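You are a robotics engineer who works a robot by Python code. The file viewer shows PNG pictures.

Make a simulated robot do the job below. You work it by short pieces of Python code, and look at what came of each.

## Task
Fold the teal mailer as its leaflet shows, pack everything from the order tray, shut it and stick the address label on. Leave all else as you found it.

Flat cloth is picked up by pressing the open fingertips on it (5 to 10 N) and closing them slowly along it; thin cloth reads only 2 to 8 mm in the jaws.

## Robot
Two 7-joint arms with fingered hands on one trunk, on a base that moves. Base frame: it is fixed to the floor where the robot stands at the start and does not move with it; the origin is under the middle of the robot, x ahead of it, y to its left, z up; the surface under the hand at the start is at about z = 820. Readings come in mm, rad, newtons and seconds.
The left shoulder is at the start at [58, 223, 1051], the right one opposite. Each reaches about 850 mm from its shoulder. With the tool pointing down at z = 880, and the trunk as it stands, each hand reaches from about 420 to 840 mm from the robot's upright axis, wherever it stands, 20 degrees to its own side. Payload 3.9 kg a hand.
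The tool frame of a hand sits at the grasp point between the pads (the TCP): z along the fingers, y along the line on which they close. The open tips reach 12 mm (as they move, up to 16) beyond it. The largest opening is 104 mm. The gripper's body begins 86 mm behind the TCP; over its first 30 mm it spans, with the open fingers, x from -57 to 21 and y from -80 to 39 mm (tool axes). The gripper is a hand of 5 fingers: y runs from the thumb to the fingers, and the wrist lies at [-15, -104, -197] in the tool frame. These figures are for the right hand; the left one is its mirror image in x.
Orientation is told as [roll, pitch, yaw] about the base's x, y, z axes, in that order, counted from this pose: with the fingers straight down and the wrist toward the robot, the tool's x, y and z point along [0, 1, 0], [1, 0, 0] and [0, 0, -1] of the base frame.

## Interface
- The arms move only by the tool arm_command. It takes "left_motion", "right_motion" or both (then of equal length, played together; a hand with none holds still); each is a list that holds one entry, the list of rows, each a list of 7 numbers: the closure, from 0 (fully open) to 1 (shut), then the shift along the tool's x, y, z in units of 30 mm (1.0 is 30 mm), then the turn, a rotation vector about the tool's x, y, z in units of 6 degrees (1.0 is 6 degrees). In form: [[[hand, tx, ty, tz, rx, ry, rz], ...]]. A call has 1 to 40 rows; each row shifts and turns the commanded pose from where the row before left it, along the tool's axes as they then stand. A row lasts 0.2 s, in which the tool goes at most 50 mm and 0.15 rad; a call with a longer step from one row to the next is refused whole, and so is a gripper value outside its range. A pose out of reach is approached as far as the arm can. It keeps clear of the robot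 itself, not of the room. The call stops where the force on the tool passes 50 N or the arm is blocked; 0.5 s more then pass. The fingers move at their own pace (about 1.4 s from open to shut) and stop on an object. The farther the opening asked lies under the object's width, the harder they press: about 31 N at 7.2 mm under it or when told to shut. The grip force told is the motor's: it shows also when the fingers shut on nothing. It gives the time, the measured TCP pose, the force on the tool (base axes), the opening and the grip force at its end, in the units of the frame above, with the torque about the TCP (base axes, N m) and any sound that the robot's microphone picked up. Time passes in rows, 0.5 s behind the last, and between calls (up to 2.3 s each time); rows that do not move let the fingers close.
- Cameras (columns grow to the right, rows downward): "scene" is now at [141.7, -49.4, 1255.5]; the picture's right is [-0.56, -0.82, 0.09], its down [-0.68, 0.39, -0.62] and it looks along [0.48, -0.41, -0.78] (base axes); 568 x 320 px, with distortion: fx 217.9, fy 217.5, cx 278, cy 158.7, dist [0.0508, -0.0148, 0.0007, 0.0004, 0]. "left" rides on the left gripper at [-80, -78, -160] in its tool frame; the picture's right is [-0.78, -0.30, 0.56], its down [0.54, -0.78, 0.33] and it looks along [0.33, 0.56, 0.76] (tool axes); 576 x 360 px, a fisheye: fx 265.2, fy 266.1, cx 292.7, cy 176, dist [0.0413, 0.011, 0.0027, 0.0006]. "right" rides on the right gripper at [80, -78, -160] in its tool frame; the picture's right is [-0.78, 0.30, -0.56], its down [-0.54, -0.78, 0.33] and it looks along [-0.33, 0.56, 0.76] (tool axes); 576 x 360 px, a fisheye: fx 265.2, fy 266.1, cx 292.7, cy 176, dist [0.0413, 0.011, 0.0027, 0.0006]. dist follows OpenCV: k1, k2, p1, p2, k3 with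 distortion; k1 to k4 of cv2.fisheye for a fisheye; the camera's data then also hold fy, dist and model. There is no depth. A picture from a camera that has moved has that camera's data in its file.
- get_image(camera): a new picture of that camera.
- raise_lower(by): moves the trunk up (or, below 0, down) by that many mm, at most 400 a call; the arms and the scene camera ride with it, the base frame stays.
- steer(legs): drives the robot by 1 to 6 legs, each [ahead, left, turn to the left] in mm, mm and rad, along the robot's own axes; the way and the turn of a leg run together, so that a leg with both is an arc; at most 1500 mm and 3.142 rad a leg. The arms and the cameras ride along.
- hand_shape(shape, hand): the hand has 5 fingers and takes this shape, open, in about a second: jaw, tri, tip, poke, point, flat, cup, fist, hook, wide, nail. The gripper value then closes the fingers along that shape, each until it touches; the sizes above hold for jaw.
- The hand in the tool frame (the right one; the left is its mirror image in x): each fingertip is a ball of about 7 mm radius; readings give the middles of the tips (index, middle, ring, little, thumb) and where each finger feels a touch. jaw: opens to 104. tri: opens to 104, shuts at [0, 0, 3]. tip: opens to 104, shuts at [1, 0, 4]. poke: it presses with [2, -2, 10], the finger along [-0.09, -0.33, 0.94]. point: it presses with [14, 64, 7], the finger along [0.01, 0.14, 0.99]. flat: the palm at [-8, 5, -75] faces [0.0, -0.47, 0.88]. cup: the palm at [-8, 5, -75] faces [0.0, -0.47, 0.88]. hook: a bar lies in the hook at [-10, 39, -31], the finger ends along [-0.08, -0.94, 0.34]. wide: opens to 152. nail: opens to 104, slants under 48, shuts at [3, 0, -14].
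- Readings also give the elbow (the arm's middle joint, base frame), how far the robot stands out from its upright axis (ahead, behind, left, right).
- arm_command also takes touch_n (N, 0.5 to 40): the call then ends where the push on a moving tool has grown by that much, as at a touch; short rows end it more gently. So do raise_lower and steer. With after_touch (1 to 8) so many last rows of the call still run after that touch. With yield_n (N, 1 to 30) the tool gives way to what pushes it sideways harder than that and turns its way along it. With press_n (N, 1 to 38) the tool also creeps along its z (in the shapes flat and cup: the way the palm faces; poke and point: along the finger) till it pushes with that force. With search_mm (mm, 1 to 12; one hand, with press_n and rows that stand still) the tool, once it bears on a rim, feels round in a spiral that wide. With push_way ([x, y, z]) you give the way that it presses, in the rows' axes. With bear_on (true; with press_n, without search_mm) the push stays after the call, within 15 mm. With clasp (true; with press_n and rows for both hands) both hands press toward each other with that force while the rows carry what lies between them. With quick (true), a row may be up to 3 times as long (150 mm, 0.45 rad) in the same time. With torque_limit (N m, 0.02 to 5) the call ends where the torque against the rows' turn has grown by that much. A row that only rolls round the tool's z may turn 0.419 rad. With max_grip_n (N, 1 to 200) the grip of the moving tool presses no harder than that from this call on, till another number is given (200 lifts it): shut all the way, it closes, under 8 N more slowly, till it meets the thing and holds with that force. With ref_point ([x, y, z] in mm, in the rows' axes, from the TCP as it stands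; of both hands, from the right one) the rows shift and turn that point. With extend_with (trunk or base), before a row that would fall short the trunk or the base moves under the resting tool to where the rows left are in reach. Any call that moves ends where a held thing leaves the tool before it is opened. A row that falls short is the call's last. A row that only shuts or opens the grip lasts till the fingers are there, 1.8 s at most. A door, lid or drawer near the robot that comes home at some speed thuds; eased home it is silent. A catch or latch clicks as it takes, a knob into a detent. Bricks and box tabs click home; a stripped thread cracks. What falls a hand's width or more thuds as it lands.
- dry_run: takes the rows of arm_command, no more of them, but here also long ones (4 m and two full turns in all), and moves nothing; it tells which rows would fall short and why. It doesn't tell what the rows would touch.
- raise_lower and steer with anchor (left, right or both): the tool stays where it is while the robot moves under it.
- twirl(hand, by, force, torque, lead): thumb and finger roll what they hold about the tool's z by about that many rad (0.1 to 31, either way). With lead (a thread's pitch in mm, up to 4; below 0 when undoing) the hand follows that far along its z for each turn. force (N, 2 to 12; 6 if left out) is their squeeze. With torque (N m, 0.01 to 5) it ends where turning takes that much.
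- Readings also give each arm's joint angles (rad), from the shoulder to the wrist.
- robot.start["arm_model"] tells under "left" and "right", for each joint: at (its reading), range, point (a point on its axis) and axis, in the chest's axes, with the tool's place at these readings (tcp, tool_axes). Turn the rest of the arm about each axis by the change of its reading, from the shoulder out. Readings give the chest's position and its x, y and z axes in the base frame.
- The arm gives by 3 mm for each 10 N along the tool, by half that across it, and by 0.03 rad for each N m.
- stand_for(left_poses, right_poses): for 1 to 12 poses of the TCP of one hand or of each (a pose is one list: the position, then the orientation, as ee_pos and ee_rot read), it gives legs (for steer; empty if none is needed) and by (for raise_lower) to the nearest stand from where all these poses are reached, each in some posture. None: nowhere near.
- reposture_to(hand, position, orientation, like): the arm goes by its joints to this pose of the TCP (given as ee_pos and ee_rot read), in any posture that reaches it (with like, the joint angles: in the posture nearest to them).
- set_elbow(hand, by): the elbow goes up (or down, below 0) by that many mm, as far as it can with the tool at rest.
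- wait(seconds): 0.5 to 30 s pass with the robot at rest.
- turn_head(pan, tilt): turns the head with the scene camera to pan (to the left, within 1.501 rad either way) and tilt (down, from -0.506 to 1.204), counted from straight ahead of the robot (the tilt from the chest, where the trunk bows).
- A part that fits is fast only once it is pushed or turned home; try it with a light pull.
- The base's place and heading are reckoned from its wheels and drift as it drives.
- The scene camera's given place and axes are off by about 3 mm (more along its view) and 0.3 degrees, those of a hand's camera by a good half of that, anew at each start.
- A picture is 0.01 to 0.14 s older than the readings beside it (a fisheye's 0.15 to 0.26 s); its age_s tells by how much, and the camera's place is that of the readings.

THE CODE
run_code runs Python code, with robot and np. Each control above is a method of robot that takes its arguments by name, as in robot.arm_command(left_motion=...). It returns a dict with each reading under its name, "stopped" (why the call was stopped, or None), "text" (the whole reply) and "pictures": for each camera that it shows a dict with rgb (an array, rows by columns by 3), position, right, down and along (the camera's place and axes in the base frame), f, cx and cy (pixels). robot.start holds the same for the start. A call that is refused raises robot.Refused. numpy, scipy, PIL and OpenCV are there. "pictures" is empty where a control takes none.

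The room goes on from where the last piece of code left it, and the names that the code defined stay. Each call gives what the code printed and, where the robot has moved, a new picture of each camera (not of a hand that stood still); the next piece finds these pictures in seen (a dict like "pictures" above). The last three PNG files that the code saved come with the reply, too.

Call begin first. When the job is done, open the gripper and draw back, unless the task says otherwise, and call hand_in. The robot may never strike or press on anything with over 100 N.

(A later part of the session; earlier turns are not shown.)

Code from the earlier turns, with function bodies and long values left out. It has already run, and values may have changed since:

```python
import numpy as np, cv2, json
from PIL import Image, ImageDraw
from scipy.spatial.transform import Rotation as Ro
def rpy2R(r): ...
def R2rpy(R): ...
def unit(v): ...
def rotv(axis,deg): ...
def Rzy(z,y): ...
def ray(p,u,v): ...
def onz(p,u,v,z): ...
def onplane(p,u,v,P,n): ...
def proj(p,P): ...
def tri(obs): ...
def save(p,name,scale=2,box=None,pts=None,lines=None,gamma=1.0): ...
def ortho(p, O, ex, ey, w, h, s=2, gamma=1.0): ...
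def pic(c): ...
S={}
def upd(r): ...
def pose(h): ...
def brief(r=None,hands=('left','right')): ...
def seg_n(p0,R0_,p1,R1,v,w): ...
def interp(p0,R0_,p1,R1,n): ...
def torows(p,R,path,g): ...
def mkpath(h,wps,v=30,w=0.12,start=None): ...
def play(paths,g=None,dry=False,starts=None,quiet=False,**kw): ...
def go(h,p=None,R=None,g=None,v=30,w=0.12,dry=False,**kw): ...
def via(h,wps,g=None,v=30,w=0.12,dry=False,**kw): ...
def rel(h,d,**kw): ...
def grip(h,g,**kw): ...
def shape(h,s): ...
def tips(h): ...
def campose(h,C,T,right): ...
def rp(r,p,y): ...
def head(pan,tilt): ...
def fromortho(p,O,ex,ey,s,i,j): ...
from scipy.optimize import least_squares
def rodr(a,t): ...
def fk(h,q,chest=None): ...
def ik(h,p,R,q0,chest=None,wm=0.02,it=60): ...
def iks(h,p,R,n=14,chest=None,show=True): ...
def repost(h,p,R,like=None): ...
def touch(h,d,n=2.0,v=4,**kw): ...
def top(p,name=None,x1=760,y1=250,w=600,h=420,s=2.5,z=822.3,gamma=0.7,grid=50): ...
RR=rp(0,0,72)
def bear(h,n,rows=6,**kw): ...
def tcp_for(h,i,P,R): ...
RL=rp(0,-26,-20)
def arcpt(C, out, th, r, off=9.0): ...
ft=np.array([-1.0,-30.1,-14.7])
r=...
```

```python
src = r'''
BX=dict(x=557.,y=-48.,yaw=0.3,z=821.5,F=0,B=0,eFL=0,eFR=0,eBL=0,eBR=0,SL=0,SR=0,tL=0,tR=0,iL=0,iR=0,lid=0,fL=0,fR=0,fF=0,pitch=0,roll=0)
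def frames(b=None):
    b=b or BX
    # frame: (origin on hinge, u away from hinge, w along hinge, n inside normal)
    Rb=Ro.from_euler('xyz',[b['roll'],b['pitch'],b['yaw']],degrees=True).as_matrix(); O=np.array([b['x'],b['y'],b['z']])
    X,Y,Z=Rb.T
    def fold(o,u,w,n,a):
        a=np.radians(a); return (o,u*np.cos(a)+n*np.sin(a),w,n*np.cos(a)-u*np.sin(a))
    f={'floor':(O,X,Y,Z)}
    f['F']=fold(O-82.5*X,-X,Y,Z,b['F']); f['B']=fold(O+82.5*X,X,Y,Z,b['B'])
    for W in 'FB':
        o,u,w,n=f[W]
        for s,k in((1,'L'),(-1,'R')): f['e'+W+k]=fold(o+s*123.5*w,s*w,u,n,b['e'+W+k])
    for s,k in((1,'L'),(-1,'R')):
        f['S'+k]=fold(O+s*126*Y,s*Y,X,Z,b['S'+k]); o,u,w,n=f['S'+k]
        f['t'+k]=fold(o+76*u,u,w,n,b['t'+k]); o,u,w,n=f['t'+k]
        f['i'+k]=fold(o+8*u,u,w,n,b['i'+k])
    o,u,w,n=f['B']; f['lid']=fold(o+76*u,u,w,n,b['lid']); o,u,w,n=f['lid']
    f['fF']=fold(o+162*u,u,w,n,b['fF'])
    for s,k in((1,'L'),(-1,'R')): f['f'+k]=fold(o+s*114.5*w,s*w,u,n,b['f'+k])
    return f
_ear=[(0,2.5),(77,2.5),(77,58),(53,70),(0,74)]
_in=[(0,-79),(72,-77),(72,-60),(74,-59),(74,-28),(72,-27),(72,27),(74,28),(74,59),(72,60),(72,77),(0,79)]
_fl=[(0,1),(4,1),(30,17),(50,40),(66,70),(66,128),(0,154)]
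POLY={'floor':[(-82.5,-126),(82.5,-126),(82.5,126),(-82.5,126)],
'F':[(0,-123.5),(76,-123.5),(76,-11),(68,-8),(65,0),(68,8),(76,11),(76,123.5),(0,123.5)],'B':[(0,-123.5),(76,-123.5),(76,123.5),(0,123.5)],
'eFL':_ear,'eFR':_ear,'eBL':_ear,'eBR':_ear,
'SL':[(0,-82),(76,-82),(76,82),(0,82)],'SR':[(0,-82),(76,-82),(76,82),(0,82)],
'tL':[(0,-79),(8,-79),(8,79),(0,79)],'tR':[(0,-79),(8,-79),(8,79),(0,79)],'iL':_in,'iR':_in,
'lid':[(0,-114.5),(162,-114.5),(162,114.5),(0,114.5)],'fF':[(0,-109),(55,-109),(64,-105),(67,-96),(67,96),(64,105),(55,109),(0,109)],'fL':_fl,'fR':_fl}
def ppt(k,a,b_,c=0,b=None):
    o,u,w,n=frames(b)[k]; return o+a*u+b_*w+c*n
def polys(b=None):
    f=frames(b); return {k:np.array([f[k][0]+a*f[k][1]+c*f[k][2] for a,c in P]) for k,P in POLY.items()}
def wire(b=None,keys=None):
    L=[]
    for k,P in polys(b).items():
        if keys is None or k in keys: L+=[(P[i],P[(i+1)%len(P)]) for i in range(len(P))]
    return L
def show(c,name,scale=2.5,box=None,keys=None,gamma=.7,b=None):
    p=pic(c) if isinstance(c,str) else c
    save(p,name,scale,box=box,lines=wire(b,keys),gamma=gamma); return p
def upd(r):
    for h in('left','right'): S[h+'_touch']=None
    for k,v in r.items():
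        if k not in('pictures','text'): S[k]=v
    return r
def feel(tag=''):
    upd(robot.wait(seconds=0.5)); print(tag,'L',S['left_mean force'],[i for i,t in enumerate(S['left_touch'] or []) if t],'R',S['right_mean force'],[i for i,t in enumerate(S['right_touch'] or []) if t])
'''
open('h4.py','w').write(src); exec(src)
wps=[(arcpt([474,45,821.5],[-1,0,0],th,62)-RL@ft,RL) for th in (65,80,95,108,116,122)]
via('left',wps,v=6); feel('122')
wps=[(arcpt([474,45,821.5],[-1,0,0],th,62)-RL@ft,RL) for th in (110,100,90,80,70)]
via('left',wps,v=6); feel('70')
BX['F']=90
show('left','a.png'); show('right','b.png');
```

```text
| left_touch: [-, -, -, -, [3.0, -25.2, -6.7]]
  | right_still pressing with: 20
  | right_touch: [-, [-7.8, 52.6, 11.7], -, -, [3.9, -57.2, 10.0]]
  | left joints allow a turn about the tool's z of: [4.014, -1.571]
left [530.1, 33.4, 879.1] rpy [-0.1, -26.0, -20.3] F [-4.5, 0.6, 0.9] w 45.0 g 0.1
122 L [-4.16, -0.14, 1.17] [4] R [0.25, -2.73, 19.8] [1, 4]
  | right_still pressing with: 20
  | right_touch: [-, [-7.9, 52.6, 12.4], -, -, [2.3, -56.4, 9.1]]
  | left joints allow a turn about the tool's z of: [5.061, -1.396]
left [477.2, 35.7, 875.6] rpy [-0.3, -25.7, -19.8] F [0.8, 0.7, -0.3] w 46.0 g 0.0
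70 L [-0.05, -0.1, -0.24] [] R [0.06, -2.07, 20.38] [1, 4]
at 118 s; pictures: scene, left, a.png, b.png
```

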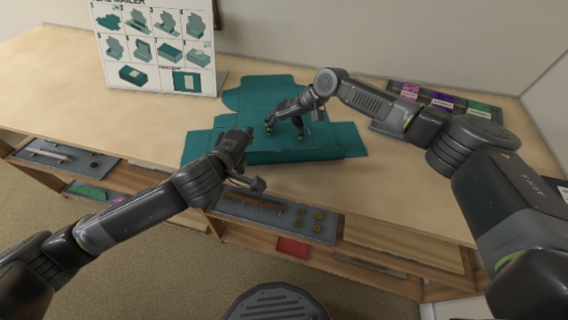

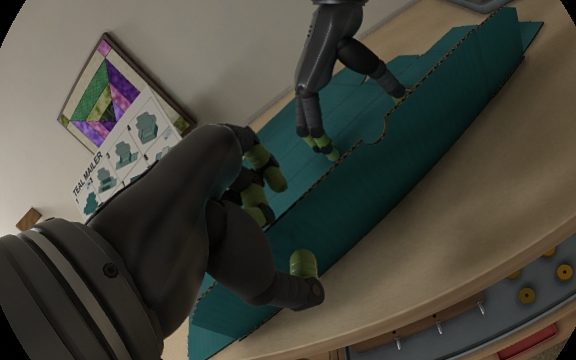

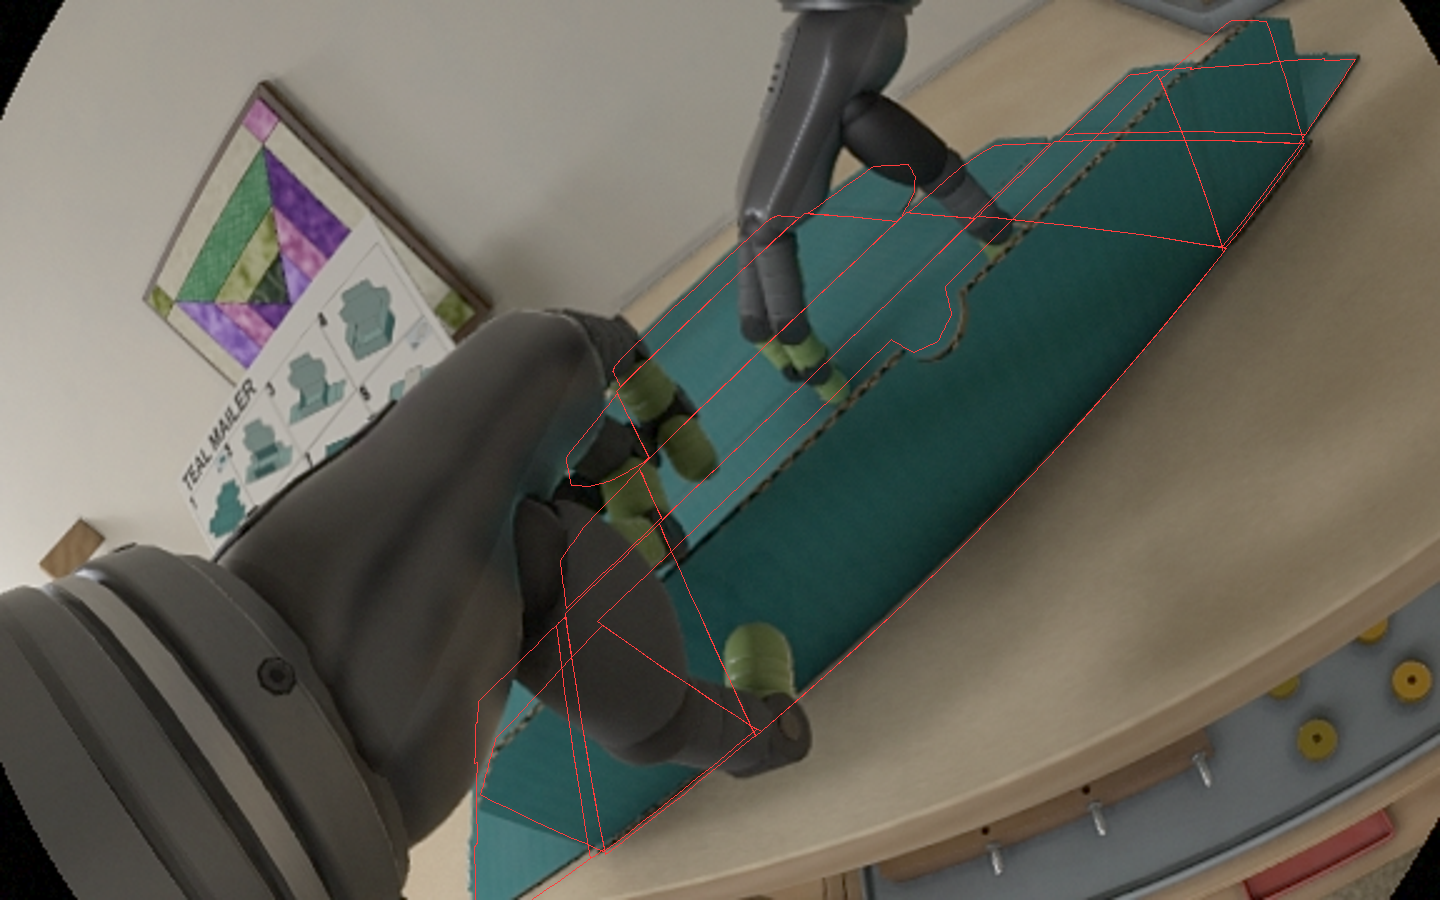

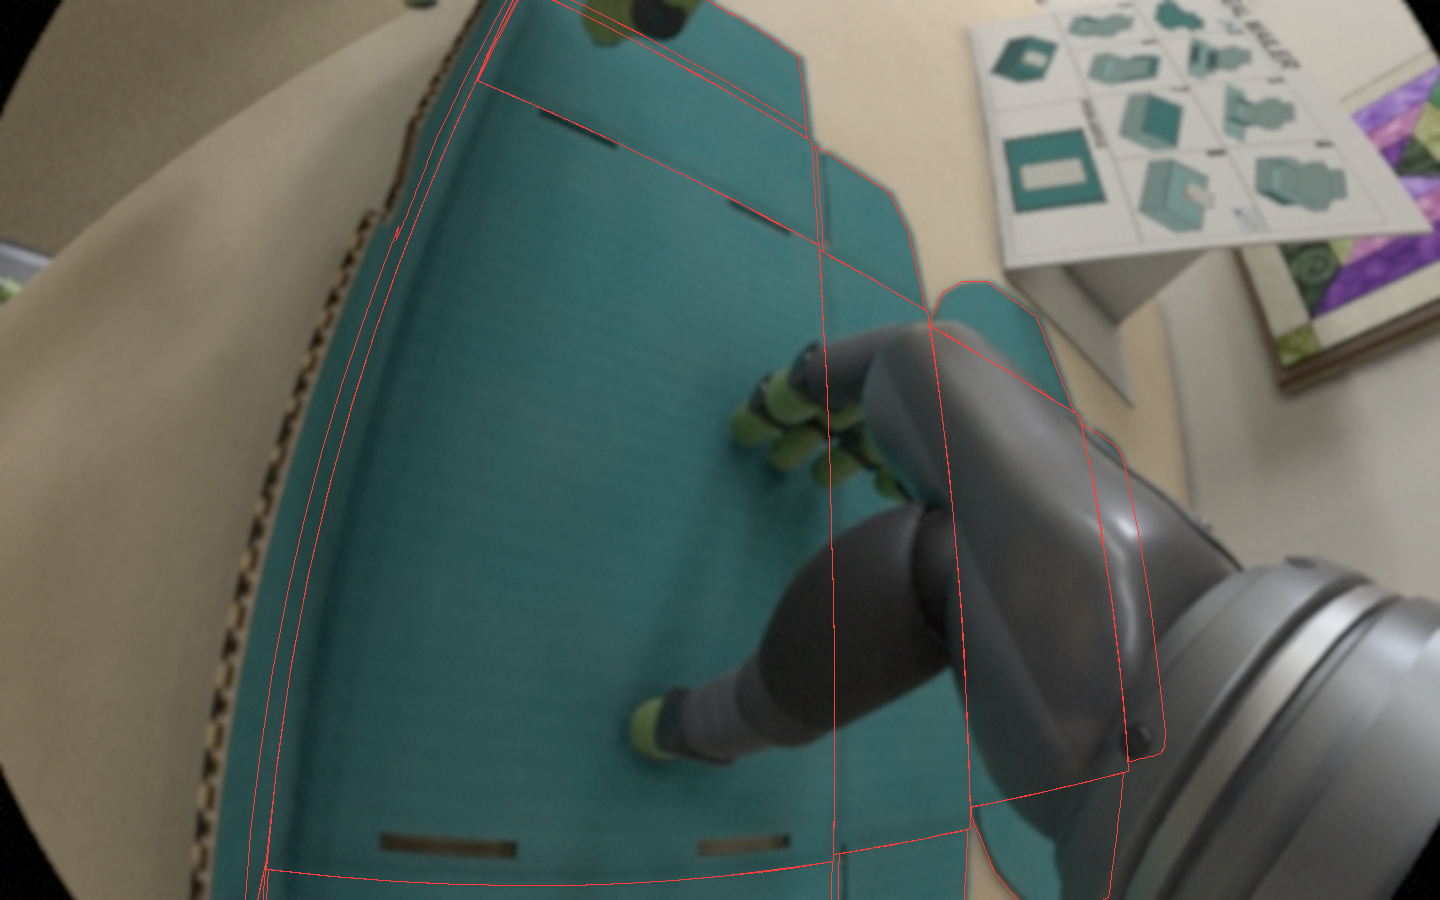

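```python
src = r'''
def fit(obs,params,scale=2.5,apply=True,box=None):
    # obs: (pic, panel, (a,b) or [(a,b),(a,b)], [(u,v),...] in the scaled picture)
    def res(x):
        b=dict(BX); b.update(zip(params,x)); f=frames(b); out=[]
        for ob in obs:
            p,k,g,px=ob[:4]; sc,bx=(ob[4],ob[5]) if len(ob)>4 else (scale,box)
            o,u,w,n=f[k]; px=(np.atleast_2d(np.array(px,float))+.5)/sc-.5
            if bx: px=px+np.array(bx[:2])
            if np.ndim(g)==1: out+=(proj(p,o+g[0]*u+g[1]*w)[0]-px[0]).tolist()
            else:
                A=o+g[0][0]*u+g[0][1]*w; B=o+g[1][0]*u+g[1][1]*w
                nn=unit(np.cross(A-p['position'],B-p['position']))
                out+=[float(ray(p,*q)@nn*p['f']) for q in px]
        return np.array(out)
    s=least_squares(res,[BX[k] for k in params],diff_step=None,x_scale=1.0)
    print({k:round(float(v),1) for k,v in zip(params,s.x)},'res px',s.fun.round(1).tolist())
    if apply: BX.update({k:float(v) for k,v in zip(params,s.x)})
'''
open('h5.py','w').write(src); exec(src)
pl=pic('left'); pr=pic('right')
TOP=[(76,-100),(76,100)]; BOT=[(0,-100),(0,100)]
fit([(pl,'F',TOP,[(700,548),(800,450),(1050,205),(1150,108)]),(pl,'F',BOT,[(900,610),(1100,400),(1225,252)]),
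     (pr,'F',TOP,[(200,800),(255,540),(330,290),(430,100)]),(pr,'F',BOT,[(295,800),(340,480),(400,260)])],['x','yaw','F'],apply=False)
```

```text
{'x': 558.8, 'yaw': 0.7, 'F': 83.6} res px [-0.9, -0.3, -1.2, -2.6, -2.0, -1.6, -2.0, -1.9, 1.0, -0.5, 4.1, 3.9, 0.2, -2.2]
at 118 s; pictures: none, as the robot has not moved
```

```python
BX.update(x=558.3,yaw=0.5)
C=[475.5,45,821.5]
wps=[(arcpt(C,[-1,0,0],th,62)-RL@ft,RL) for th in (80,95,108,116,122,127)]
via('left',wps,v=6,quiet=True); feel('127')
wps=[(arcpt(C,[-1,0,0],th,62)-RL@ft,RL) for th in (115,100,90,80,70)]
via('left',wps,v=6,quiet=True); feel('70')
BX['F']=90
pl=show('left','a.png',keys=['F','eFL','eFR']); pr=show('right','b.png',keys=['F','eFL','eFR']);
```

```text
127 L [-4.49, -0.5, 1.25] [4] R [0.39, -1.91, 19.74] [1, 4]
70 L [0.3, -0.01, -0.35] [] R [0.47, -2.29, 20.32] [1, 4]
at 125 s; pictures: scene, a.png, b.png
```

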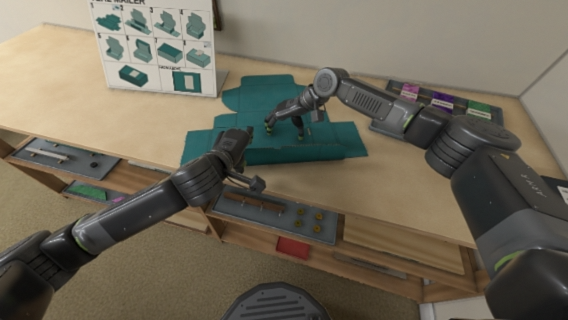

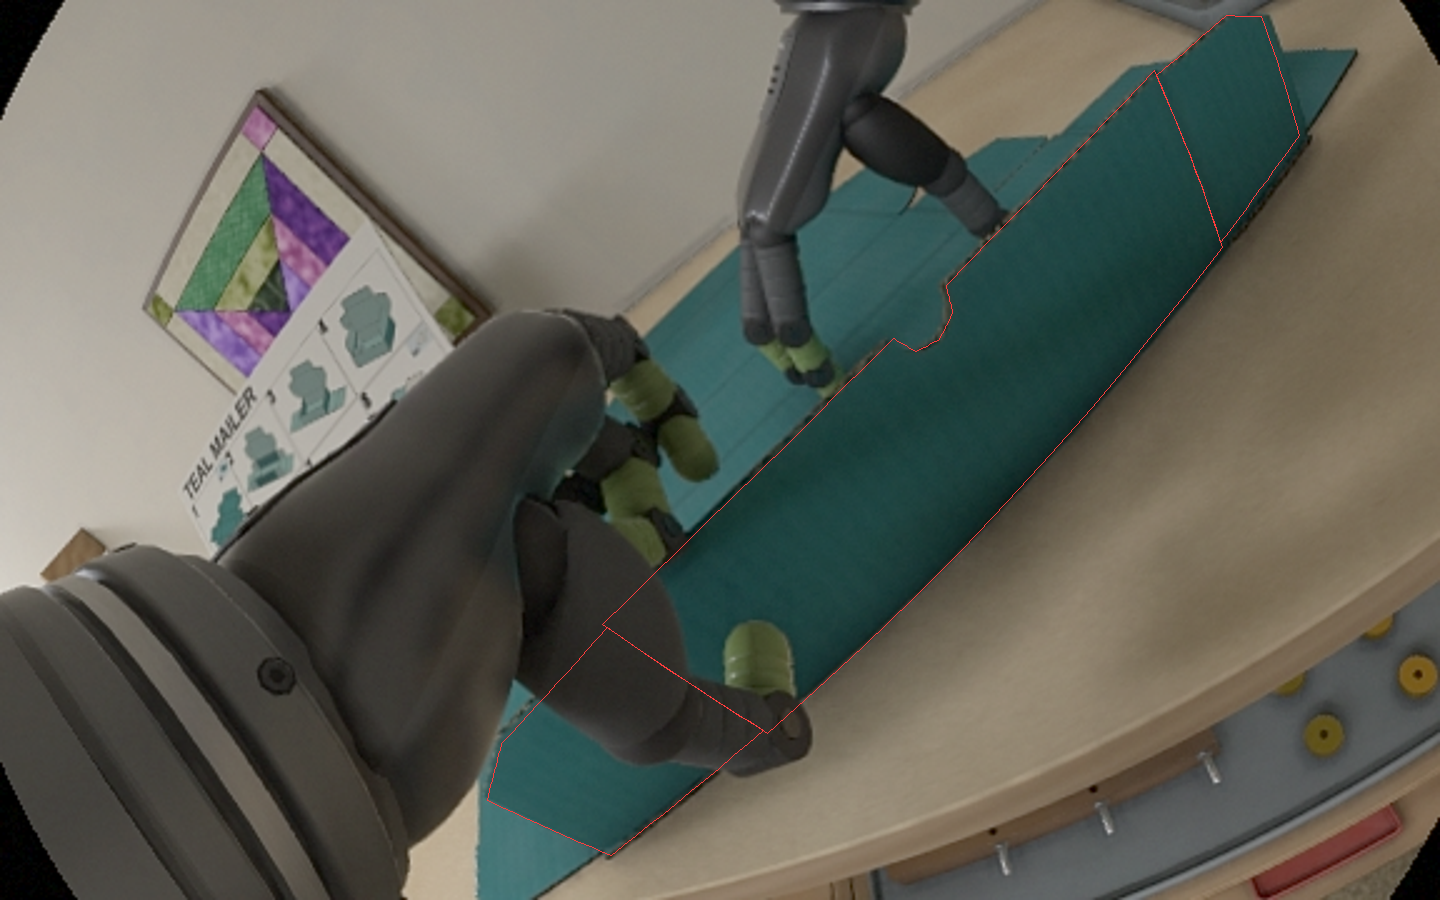

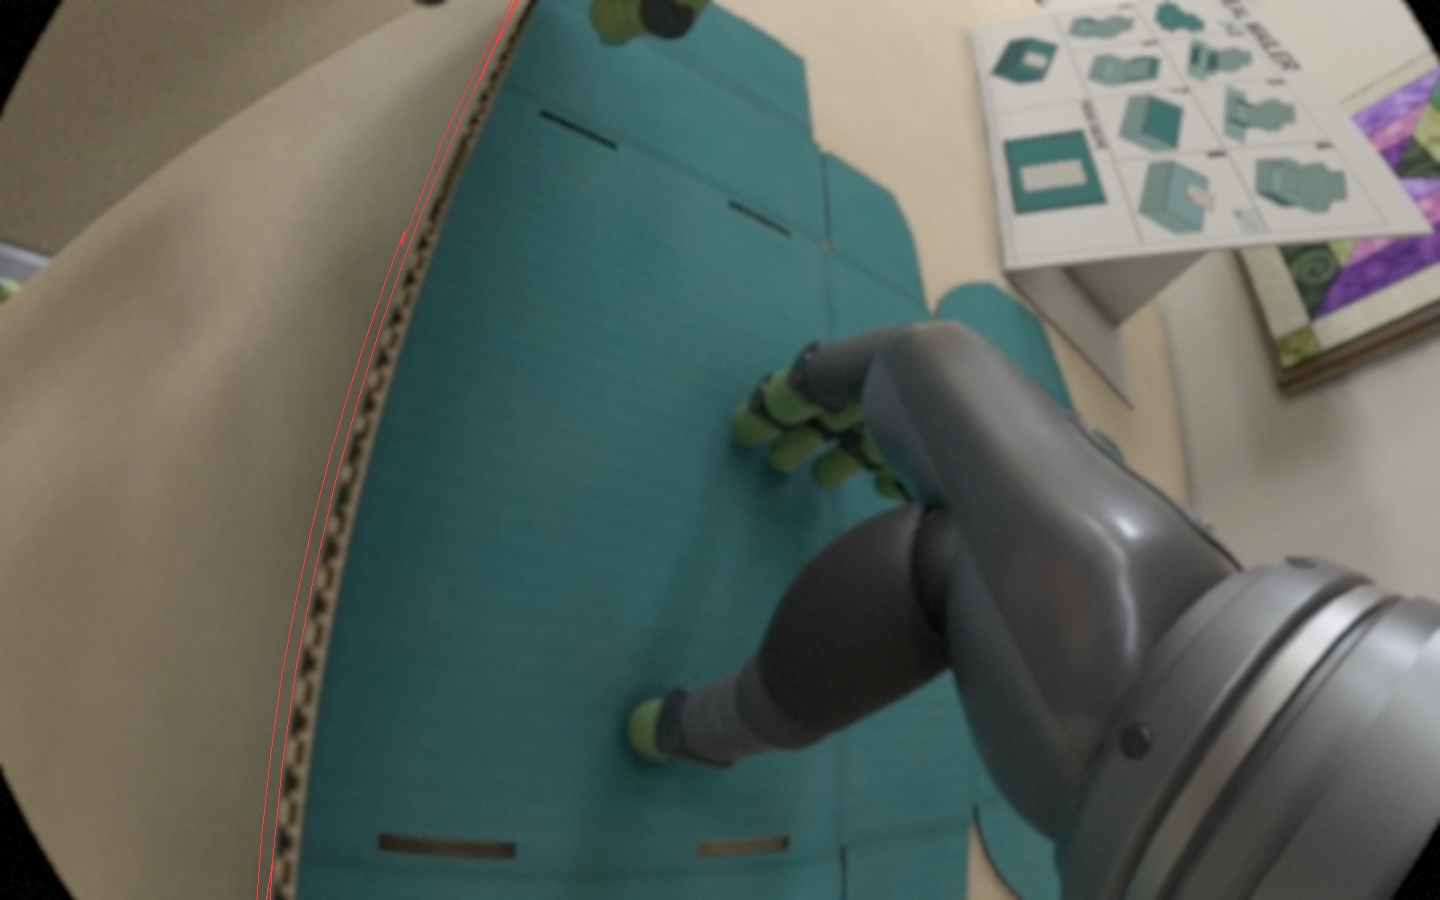

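```python
rel('left',[-5,0,60],v=15,quiet=True)
rel('right',[0,0,30],v=10,quiet=True)
play({'left':mkpath('left',[([520,110,990],rp(0,0,-60))]),'right':mkpath('right',[([580,-130,960],RR),([580,-260,960],rp(0,0,55))])})
r=upd(robot.raise_lower(by=-130,anchor='both')); brief(r); print(S['chest position'],S['chest axes'],S['trunk travel left (down, up)'])
print(fk('right',S['right_joint angles'])[2].round())
iks('right',[774,-188,818],rp(0,-12,53));
iks('left',[570,0,833],rp(0,0,-75));
```

```text
| left joints allow a turn about the tool's z of: [2.443, -3.491]
  | right joints allow a turn about the tool's z of: [3.316, -1.222]
left [517.2, 111.1, 991.3] rpy [-0.4, 0.0, -60.0] F [-0.2, 0.0, -0.6] w 45.2 g 0.1
right [579.0, -260.8, 960.2] rpy [0.1, -0.1, 54.7] F [0.1, -0.7, -1.0] w 87.6 g 0.2
left [517.0, 111.5, 991.5] rpy [-0.3, 0.0, -60.0] F [0.7, -0.1, 0.4] w 45.2 g 0.1
right [578.5, -260.7, 961.8] rpy [0.0, -0.2, 54.7] F [0.2, 1.0, 0.6] w 87.6 g 0.0
[44.2, -0.4, 1004.5] [[0.969, 0.0001, -0.2469], [0.0, 1.0, 0.0006], [0.2469, -0.0006, 0.969]] [-126.0, 265.0]
[[  82. -152.  995.]
 [  83. -221.  996.]
 [ 141. -300.  999.]
 [ 293. -473. 1017.]
 [ 376. -446. 1063.]
 [ 532. -352. 1160.]
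 [ 551. -325. 1116.]]
   [1.69, 0.32, -0.98, 0.43, 1.71, -1.15, -0.99] margin 0.40 elbow [398.0, -309.0, 967.0]
   [1.61, 0.22, -0.35, 0.43, -2.04, 1.29, 2.12] margin 0.40 elbow [401.0, -286.0, 948.0]
   [1.88, 0.34, -1.94, 0.43, -0.48, 0.99, 2.02] margin 0.40 elbow [397.0, -313.0, 1009.0]
   [1.61, 0.08, 0.35, 0.43, 0.44, -1.39, -1.13] margin 0.40 elbow [406.0, -253.0, 947.0]
   [1.79, -0.06, 1.48, 0.43, -0.64, -1.37, -1.38] margin 0.34 elbow [411.0, -221.0, 987.0]
   [1.6, 0.4, -1.13, 1.49, 1.52, -1.28, -0.31] margin 0.73 elbow [386.0, 336.0, 937.0]
   [1.24, 0.04, -0.43, 1.49, 0.94, -1.8, -0.49] margin 0.20 elbow [366.0, 228.0, 830.0]
   [2.4, 0.26, -2.37, 1.49, -0.33, 0.58, 2.27] margin 0.19 elbow [359.0, 295.0, 1158.0]
   [1.51, 0.36, -0.98, 1.49, -1.72, 1.39, 2.83] margin 0.18 elbow [384.0, 323.0, 911.0]
at 133 s; pictures: scene, right, left
```

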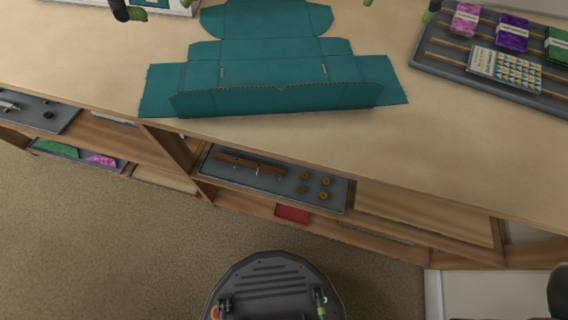

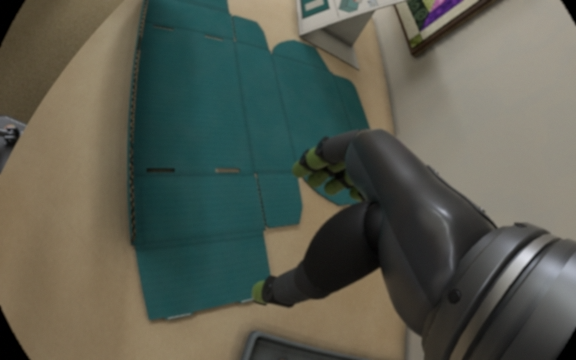

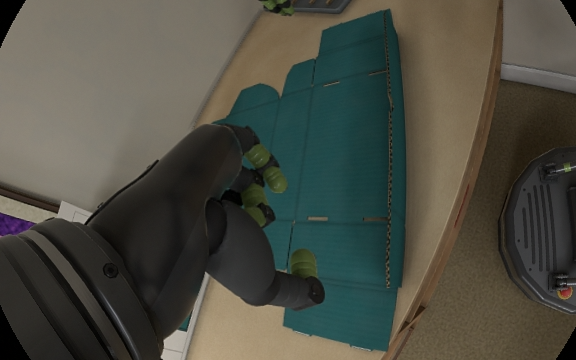

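```python
src = r'''
def hand_spheres(h,ft=None):
    m=1 if h=='right' else -1
    ft=np.array(ft if ft is not None else S[h+'_fingertips'],float)*[m,1,1]
    L=[((-15,-104,-197),45,'wrist'),((-15,-144,-235),42,'wrist'),((-15,-76,-170),38,'wrist'),((-15,-55,-150),36,'wrist'),((84,-84,-168),26,'cam'),((45,-75,-165),16,'cam')]
    for x in(-36,-15,3): L+=[((x,-25,-121),19,'palm'),((x,0,-99),18,'palm')]
    mcp=[(5,26,-70),(-11,28,-68),(-27,25,-72),(-43,19,-78)]
    for i in range(4):
        A=np.array(mcp[i],float); T=ft[i]; L.append((A,14,'knuckle'))
        l1,l2=(42,44) if i<3 else (36,38); d=np.linalg.norm(T-A); e=(T-A)/d; nn=unit([0,e[2],-e[1]])
        d=min(d,l1+l2-.1); a=(l1*l1-l2*l2+d*d)/(2*d); P=A+a*e+nn*np.sqrt(max(l1*l1-a*a,0))*0.8
        for t in(.33,.66,1): L.append((A+(P-A)*t,9,'f%d'%i))
        for t in(.33,.66): L.append((P+(T-P)*t+nn*3,8,'f%d'%i))
        L.append((T,7,'tip%d'%i))
    A=np.array([6,-24,-104.]); T=ft[4]; d=np.linalg.norm(T-A); e=(T-A)/d; nn=unit([0,-e[2],e[1]]); bul=0.45*np.sqrt(max(116**2-d*d,0))
    for t,r,k in((0,19,0),(.2,18,.5),(.4,15,.85),(.6,11,1),(.8,10,.9),(.92,9,.45)): L.append((A+(T-A)*t+nn*bul*k,r,'thumb'))
    L.append((T,8,'tip4'))
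    return np.array([np.array(c,float)*[m,1,1] for c,r,n in L]),np.array([r for c,r,n in L],float),[n for c,r,n in L]
def hs(h,p=None,R=None,ft=None):
    if p is None: p,R=pose(h)
    C,r,n=hand_spheres(h,ft); return np.array(p)+C@R.T,r,n
def pdist(C,k,f):
    o,u,w,n=f[k]; P=np.array(POLY[k],np.float32); D=C-o; a,b_,c=D@u,D@w,D@n
    e=np.array([max(0,-cv2.pointPolygonTest(P,(float(x),float(y)),True)) for x,y in zip(a,b_)])
    return np.hypot(e,c)
def clear(h,p=None,R=None,b=None,ft=None,lim=12,other=None,skip=()):
    C,r,n=hs(h,p,R,ft); f=frames(b); out=[]
    for k in POLY:
        if k in skip: continue
        d=pdist(C,k,f)-r-1; seen_={}
        for i in np.argsort(d):
            if d[i]<lim and n[i] not in seen_: seen_[n[i]]=int(round(d[i]))
        if seen_: out.append(k+':'+','.join('%s %d'%x for x in list(seen_.items())[:4]))
    d=C[:,2]-r-820.5; i=d.argmin()
    if d[i]<lim: out.append('table:%s %d'%(n[i],d[i]))
    if other is not None:
        C2,r2,n2=other; D=np.linalg.norm(C[:,None]-C2[None],axis=2)-r[:,None]-r2[None]; i,j=np.unravel_index(D.argmin(),D.shape)
        if D[i,j]<40: out.append('other:%s-%s %d'%(n[i],n2[j],D[i,j]))
    return ' | '.join(out)
def drawhand(p,h,name,scale=3):
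    im=Image.fromarray(p['rgb']).resize((p['rgb'].shape[1]*scale,p['rgb'].shape[0]*scale),Image.BICUBIC); dr=ImageDraw.Draw(im)
    for hh in h:
        C,r,n=hs(hh)
        for c,rr,q in zip(C,r,proj(p,C)):
            a=np.linalg.norm(proj(p,c+rr*p['right'])[0]-q)*scale; x,y=(q+.5)*scale; dr.ellipse([x-a,y-a,x+a,y+a],outline=(255,0,0))
    im.save(name)
'''
open('h6.py','w').write(src); exec(src)
head(-0.1,0.4); shape('right','nail'); grip('right',0.56,quiet=True)
drawhand(pic('scene'),['left','right'],'a.png')
```

```text
at 137 s; pictures: scene, right, a.png
```

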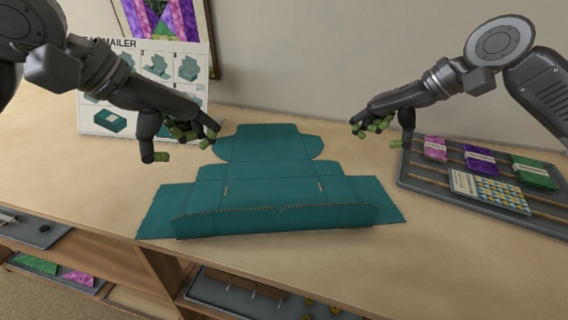

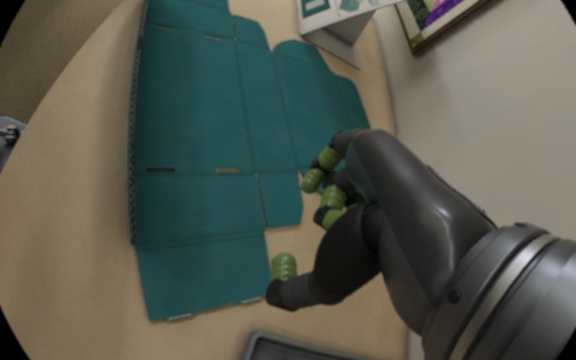

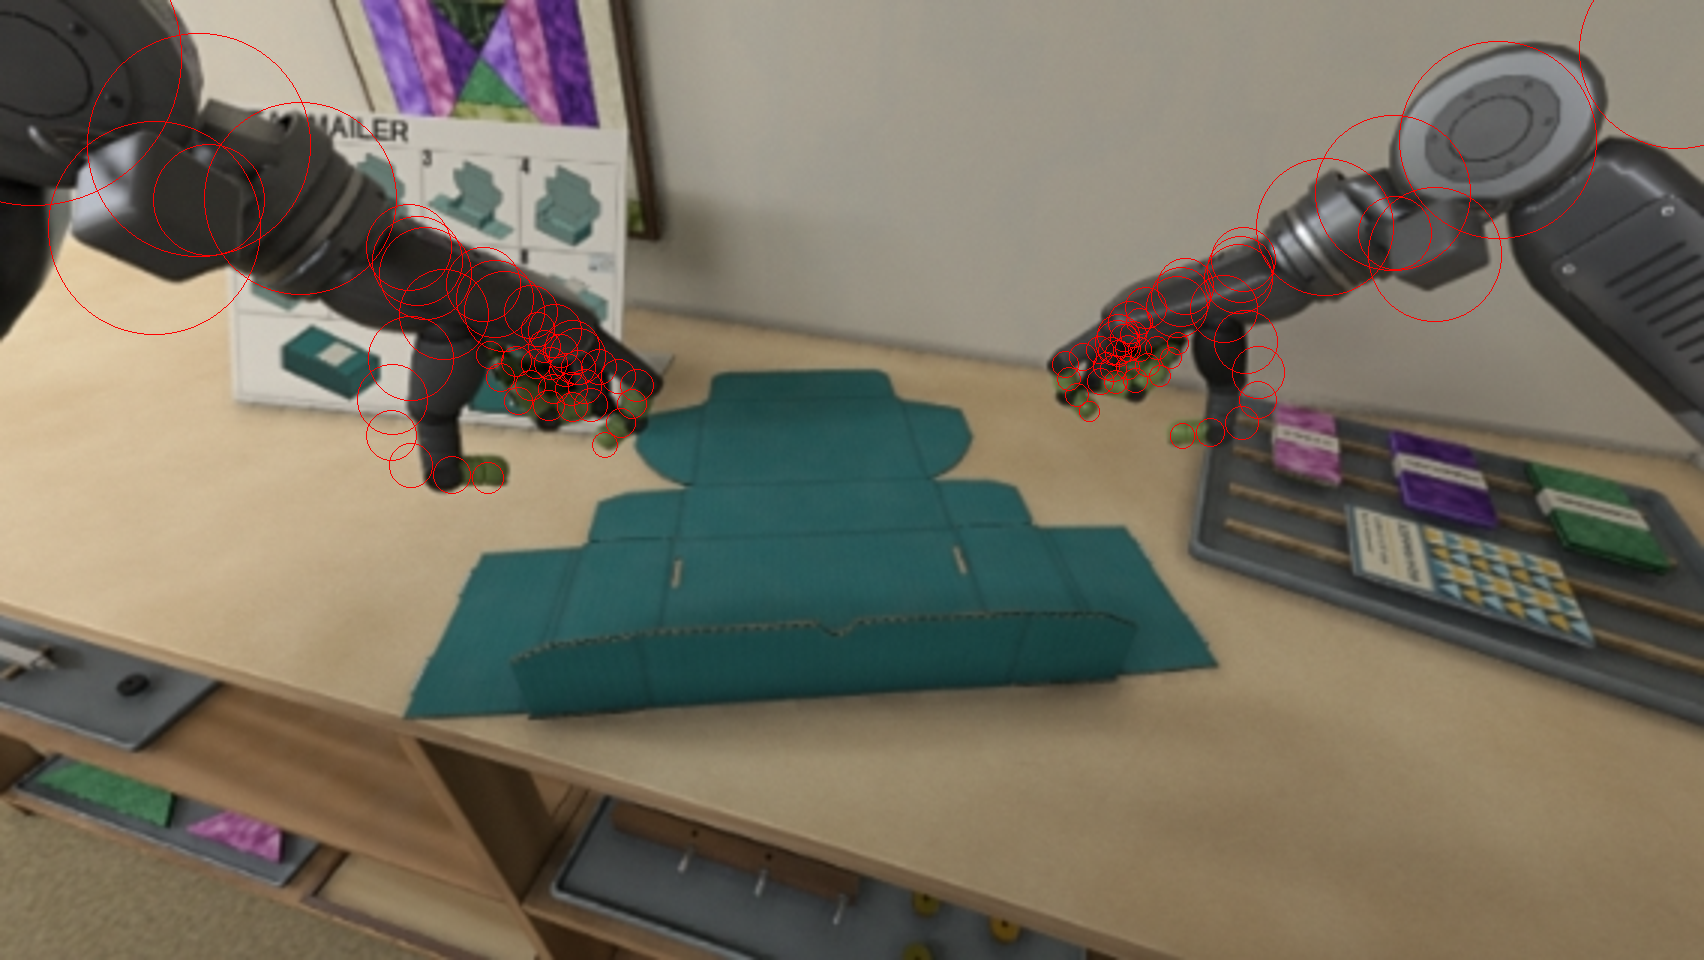

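```python
head(-0.15,0.5)
shape('left','jaw')
RH=rp(0,0,-78)
via('left',[([565,-15,940],RH),([565,-15,846],RH)],g=0.15,quiet=True)
touch('left',[0,0,-25],n=3,v=3,quiet=True); bear('left',18)
RN=rp(0,-5,55); fr=np.array(S['right_fingertips'][4]); print(S['right_fingertips'])
E=ppt('fR',50,40); print('edge',E)
P=E-RN[:,1]*26; P[2]=860
go('right',P-RN@fr,RN)
pr=show('right','a.png'); pl=show('left','b.png')
```

```text
| left_mean force: [-0.95, 1.73, 14.39]
  | left_still pressing with: 18
  | left_touch: [-, [7.4, 51.8, 12.0], -, -, [-2.7, -57.4, 9.7]]
  | right_mean force: [-0.04, 0.07, -0.02]
  | left joints allow a turn about the tool's z of: [1.396, -3.316]
left [566.6, -15.6, 834.1] rpy [0.7, -1.3, -78.0] F [-3.0, 3.8, 18.1] w 87.1 g 0.0
[[1.4, 30.2, -13.9], [-9.7, -4.7, -47.1], [-24.7, -7.3, -54.6], [-35.9, -8.0, -61.0], [0.6, -30.7, -13.9]]
edge [ 758.22795682 -210.76151905  821.5       ]
  | left_still pressing with: 18
  | left_touch: [-, [8.0, 53.1, 12.0], -, -, [-3.0, -57.9, 9.8]]
  | right joints allow a turn about the tool's z of: [2.094, 0.0]
right [759.8, -205.9, 849.5] rpy [-0.2, -4.8, 55.2] F [-0.3, 0.3, 0.0] w 46.1 g 0.0
at 147 s; pictures: scene, right, left, a.png, b.png
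```

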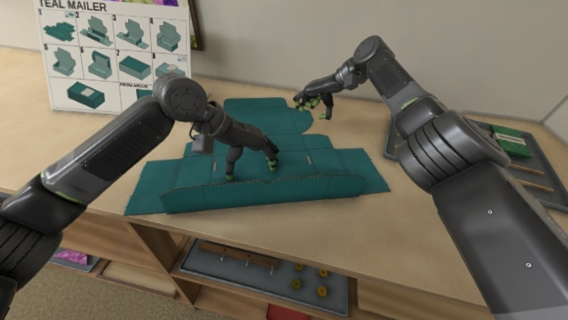

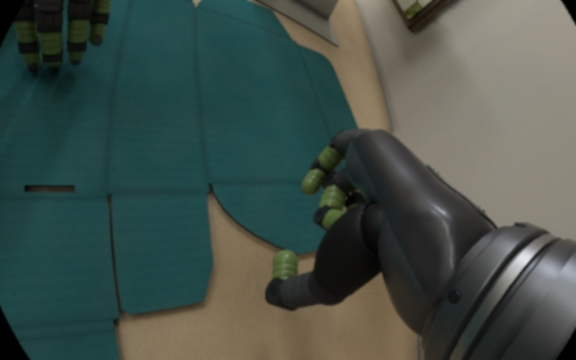

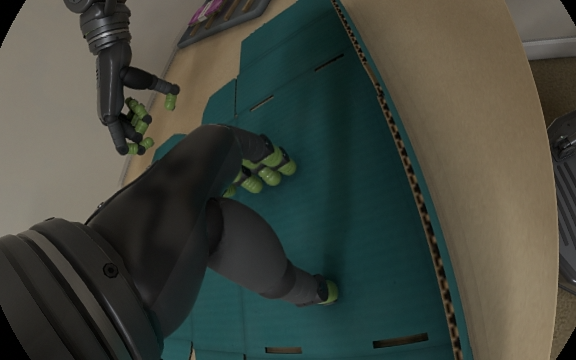

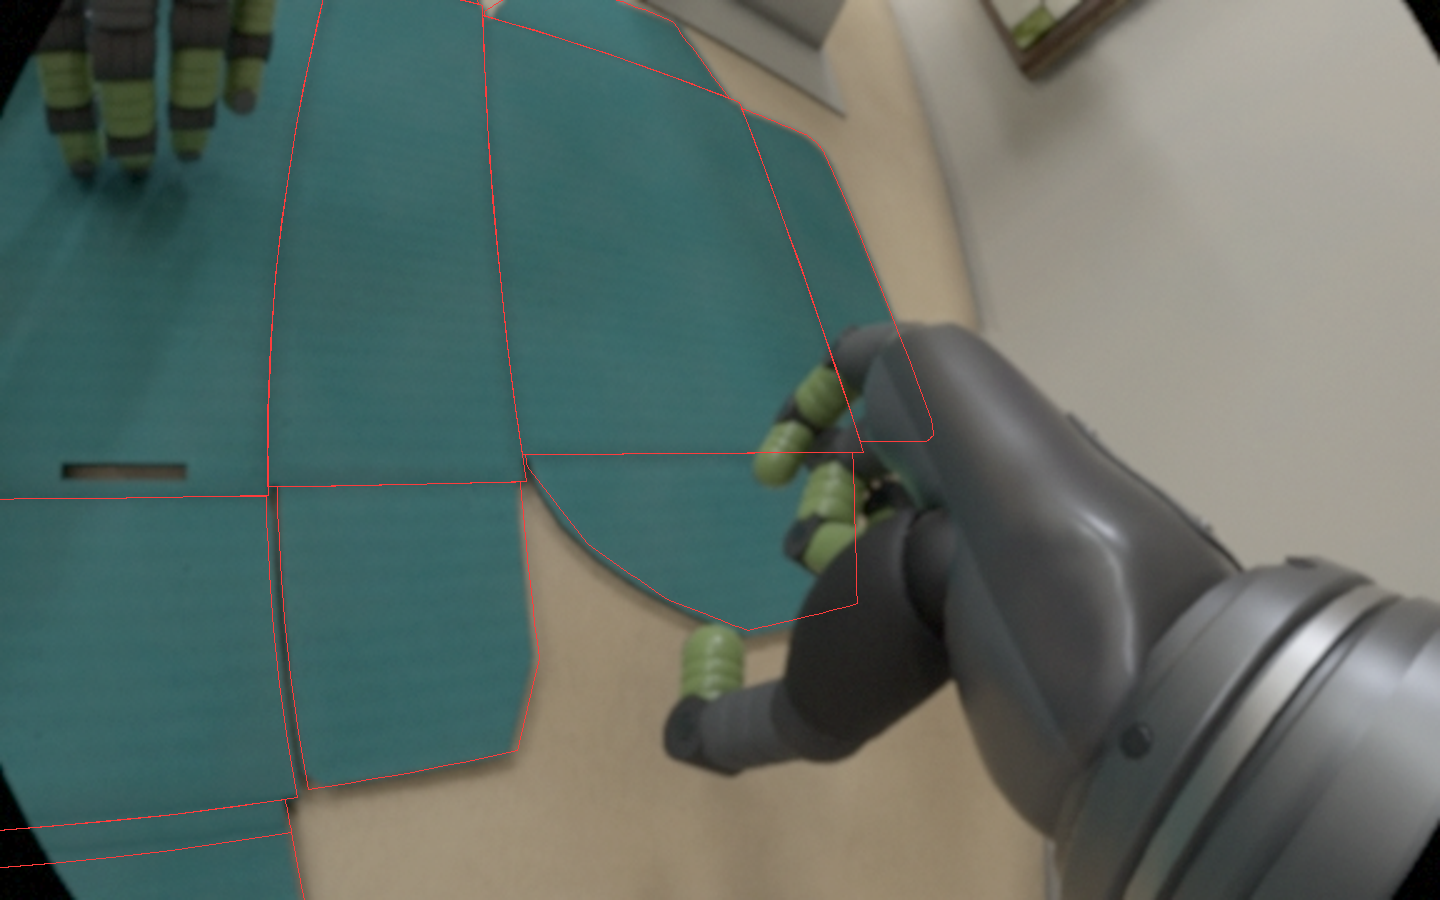

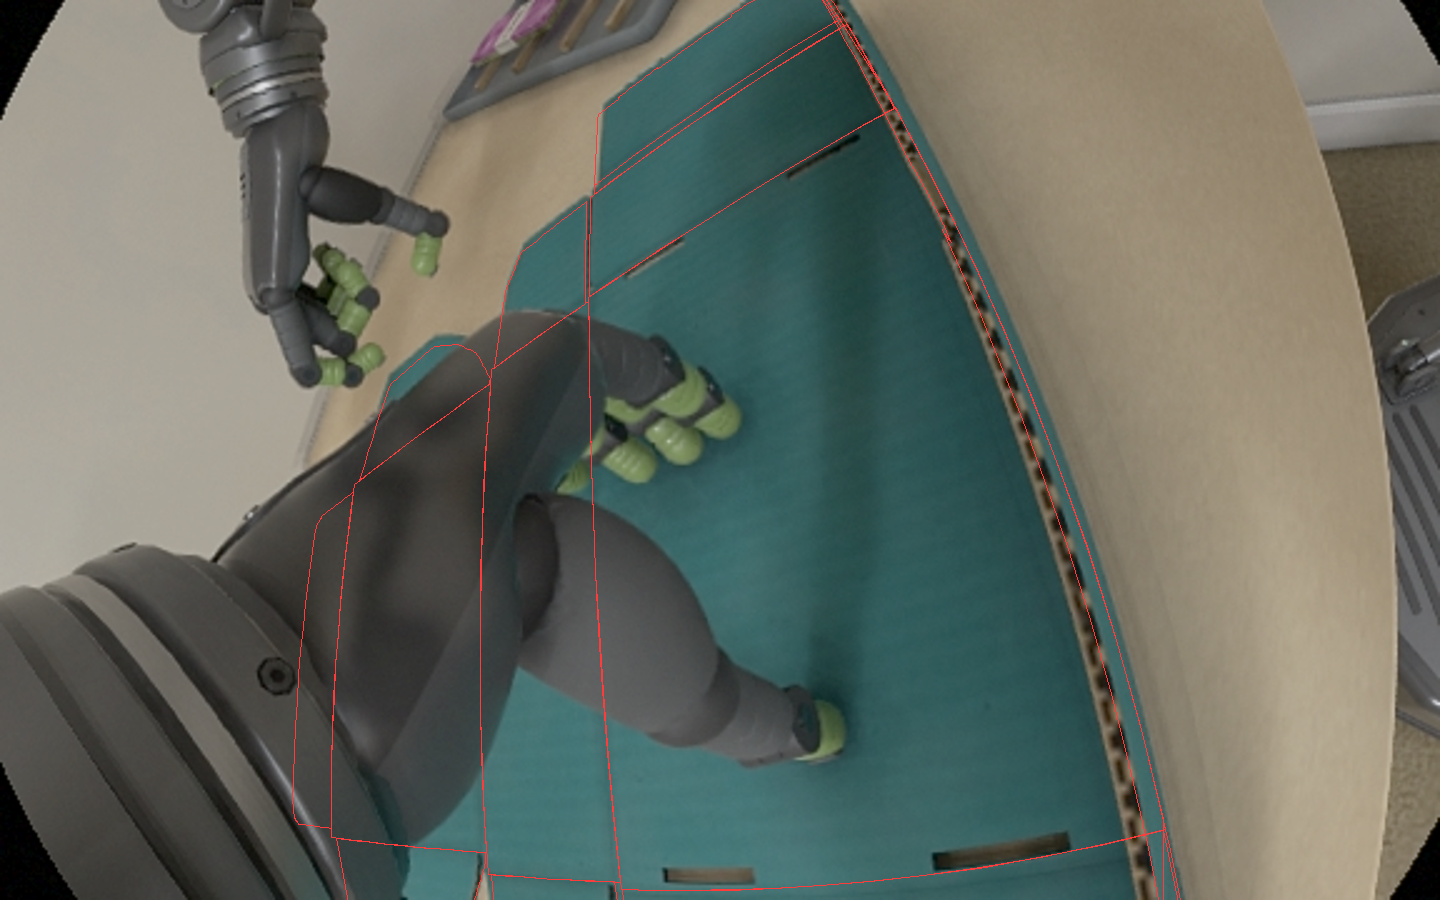

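```python
rel('right',[0,0,-20],v=10,quiet=True)
r=touch('right',[0,0,-20],n=2.0,v=2); feel(); print(S['right_touch'],tips('right').round(1)[[0,4]])
save(pic('left'),'a.png',6,box=(100,60,240,190),gamma=.7)
```

```text
STOPPED: stopped in row 9 (right hand): the force on the tool changed by as much as was asked; the commanded pose now lies on the row's line, as far along as the tool got
  | left_still pressing with: 18
  | left_touch: [[-7.0, 50.3, 11.4], [7.2, 52.7, 11.2], -, -, [-2.1, -57.0, 9.8]]
  | right joints allow a turn about the tool's z of: [2.094, 0.0]
  | stopped in row 9 (right hand): the force on the tool changed by as much as was asked; the commanded pose now lies on the row's line, as far along as the tool got
right [761.4, -206.9, 817.1] rpy [0.0, -5.1, 55.2] F [-0.8, 0.3, 0.0] w 45.9 g 0.0
 L [-0.41, -0.11, 17.43] [0, 1, 4] R [-0.05, -0.36, -0.1] []
None [[ 777.  -182.9  833.7]
 [ 742.9 -233.1  828.1]]
at 152 s; pictures: scene, right, left, a.png
```

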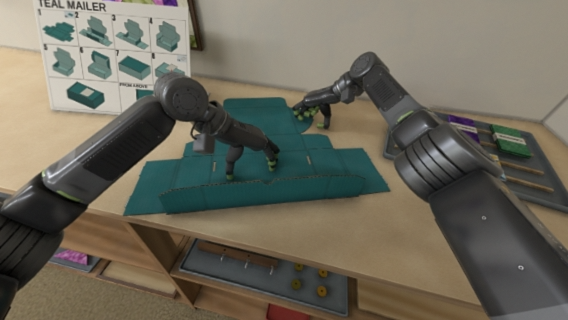

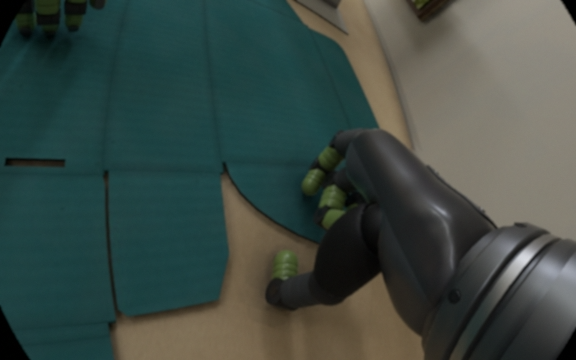

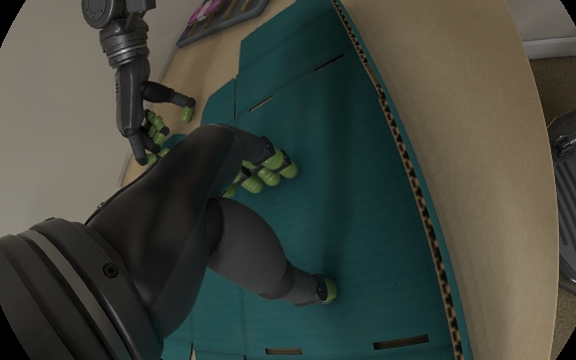

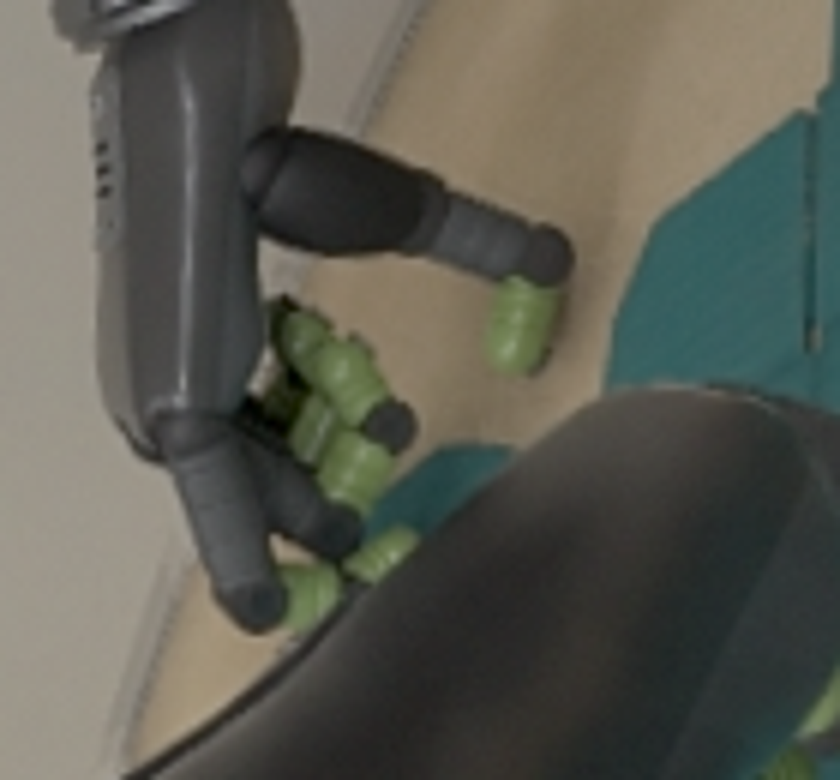

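```python
d=unit([RN[0,1],RN[1,1],0])
r=rel('right',d*10,v=2,press_n=3); print(tips('right').round(1)[[0,4]])
for k in range(3):
    r=rel('right',d*6,v=1.5,press_n=3); print(tips('right').round(1)[[0,4]])
save(pic('right'),'a.png',6,box=(200,140,380,330),gamma=.7)
```

```text
| left_still pressing with: 18
  | left_touch: [-, [7.4, 51.8, 10.8], -, -, [-2.6, -57.0, 9.6]]
  | right_touch: [-, -, -, -, [-2.5, -32.0, -7.2]]
  | right hand out of reach, approached as far as the arm can: row 5 (row 5: the arm is stretched; short by 2.0 mm and 0.0 rad)
  | right joints allow a turn about the tool's z of: [0.0, 0.0]
right [766.3, -200.1, 816.0] rpy [-0.1, -5.0, 55.1] F [0.0, -0.7, 3.0] w 45.7 g 0.0
[[ 781.6 -175.6  832.5]
 [ 746.5 -225.4  828.1]]
  | left_still pressing with: 18
  | left_touch: [-, [7.7, 52.1, 10.5], -, -, [-2.9, -56.5, 10.1]]
  | right_touch: [-, -, -, -, [-2.1, -30.4, -6.5]]
  | right hand out of reach, approached as far as the arm can: row 3 (row 3: the arm is stretched; short by 1.0 mm and 0.0 rad)
  | right joints allow a turn about the tool's z of: [0.0, 0.0]
right [764.7, -198.0, 815.9] rpy [-0.1, -4.9, 55.1] F [0.5, -1.6, 4.0] w 45.8 g 0.1
[[ 780.1 -173.5  832.3]
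 [ 745.  -223.3  828.1]]
  | left_still pressing with: 18
  | left_touch: [-, [8.3, 51.6, 11.2], -, -, [-2.7, -57.2, 9.7]]
  | right_touch: [-, -, -, -, [-1.9, -31.1, -6.9]]
  | right hand out of reach, approached as far as the arm can: row 3 (row 3: the arm is stretched; short by 2.0 mm and 0.0 rad)
  | right joints allow a turn about the tool's z of: [0.0, 0.0]
right [766.0, -197.1, 815.9] rpy [-0.1, -5.0, 55.0] F [-0.5, -0.7, 3.4] w 45.8 g 0.1
[[ 781.4 -172.6  832.4]
 [ 746.2 -222.4  828.1]]
  | left_still pressing with: 18
  | left_touch: [-, [8.1, 51.7, 10.8], -, -, [-3.7, -57.8, 9.3]]
  | right_touch: [-, -, -, -, [-2.4, -30.3, -7.2]]
  | right hand out of reach, approached as far as the arm can: row 3 (row 3: the arm is stretched; short by 1.0 mm and 0.0 rad)
  | right joints allow a turn about the tool's z of: [0.0, 0.0]
right [766.4, -193.8, 817.0] rpy [-0.1, -5.0, 55.0] F [-0.7, -2.0, 4.1] w 45.8 g 0.0
[[ 781.8 -169.3  833.5]
 [ 746.6 -219.1  829.2]]
at 156 s; pictures: scene, right, a.png
```

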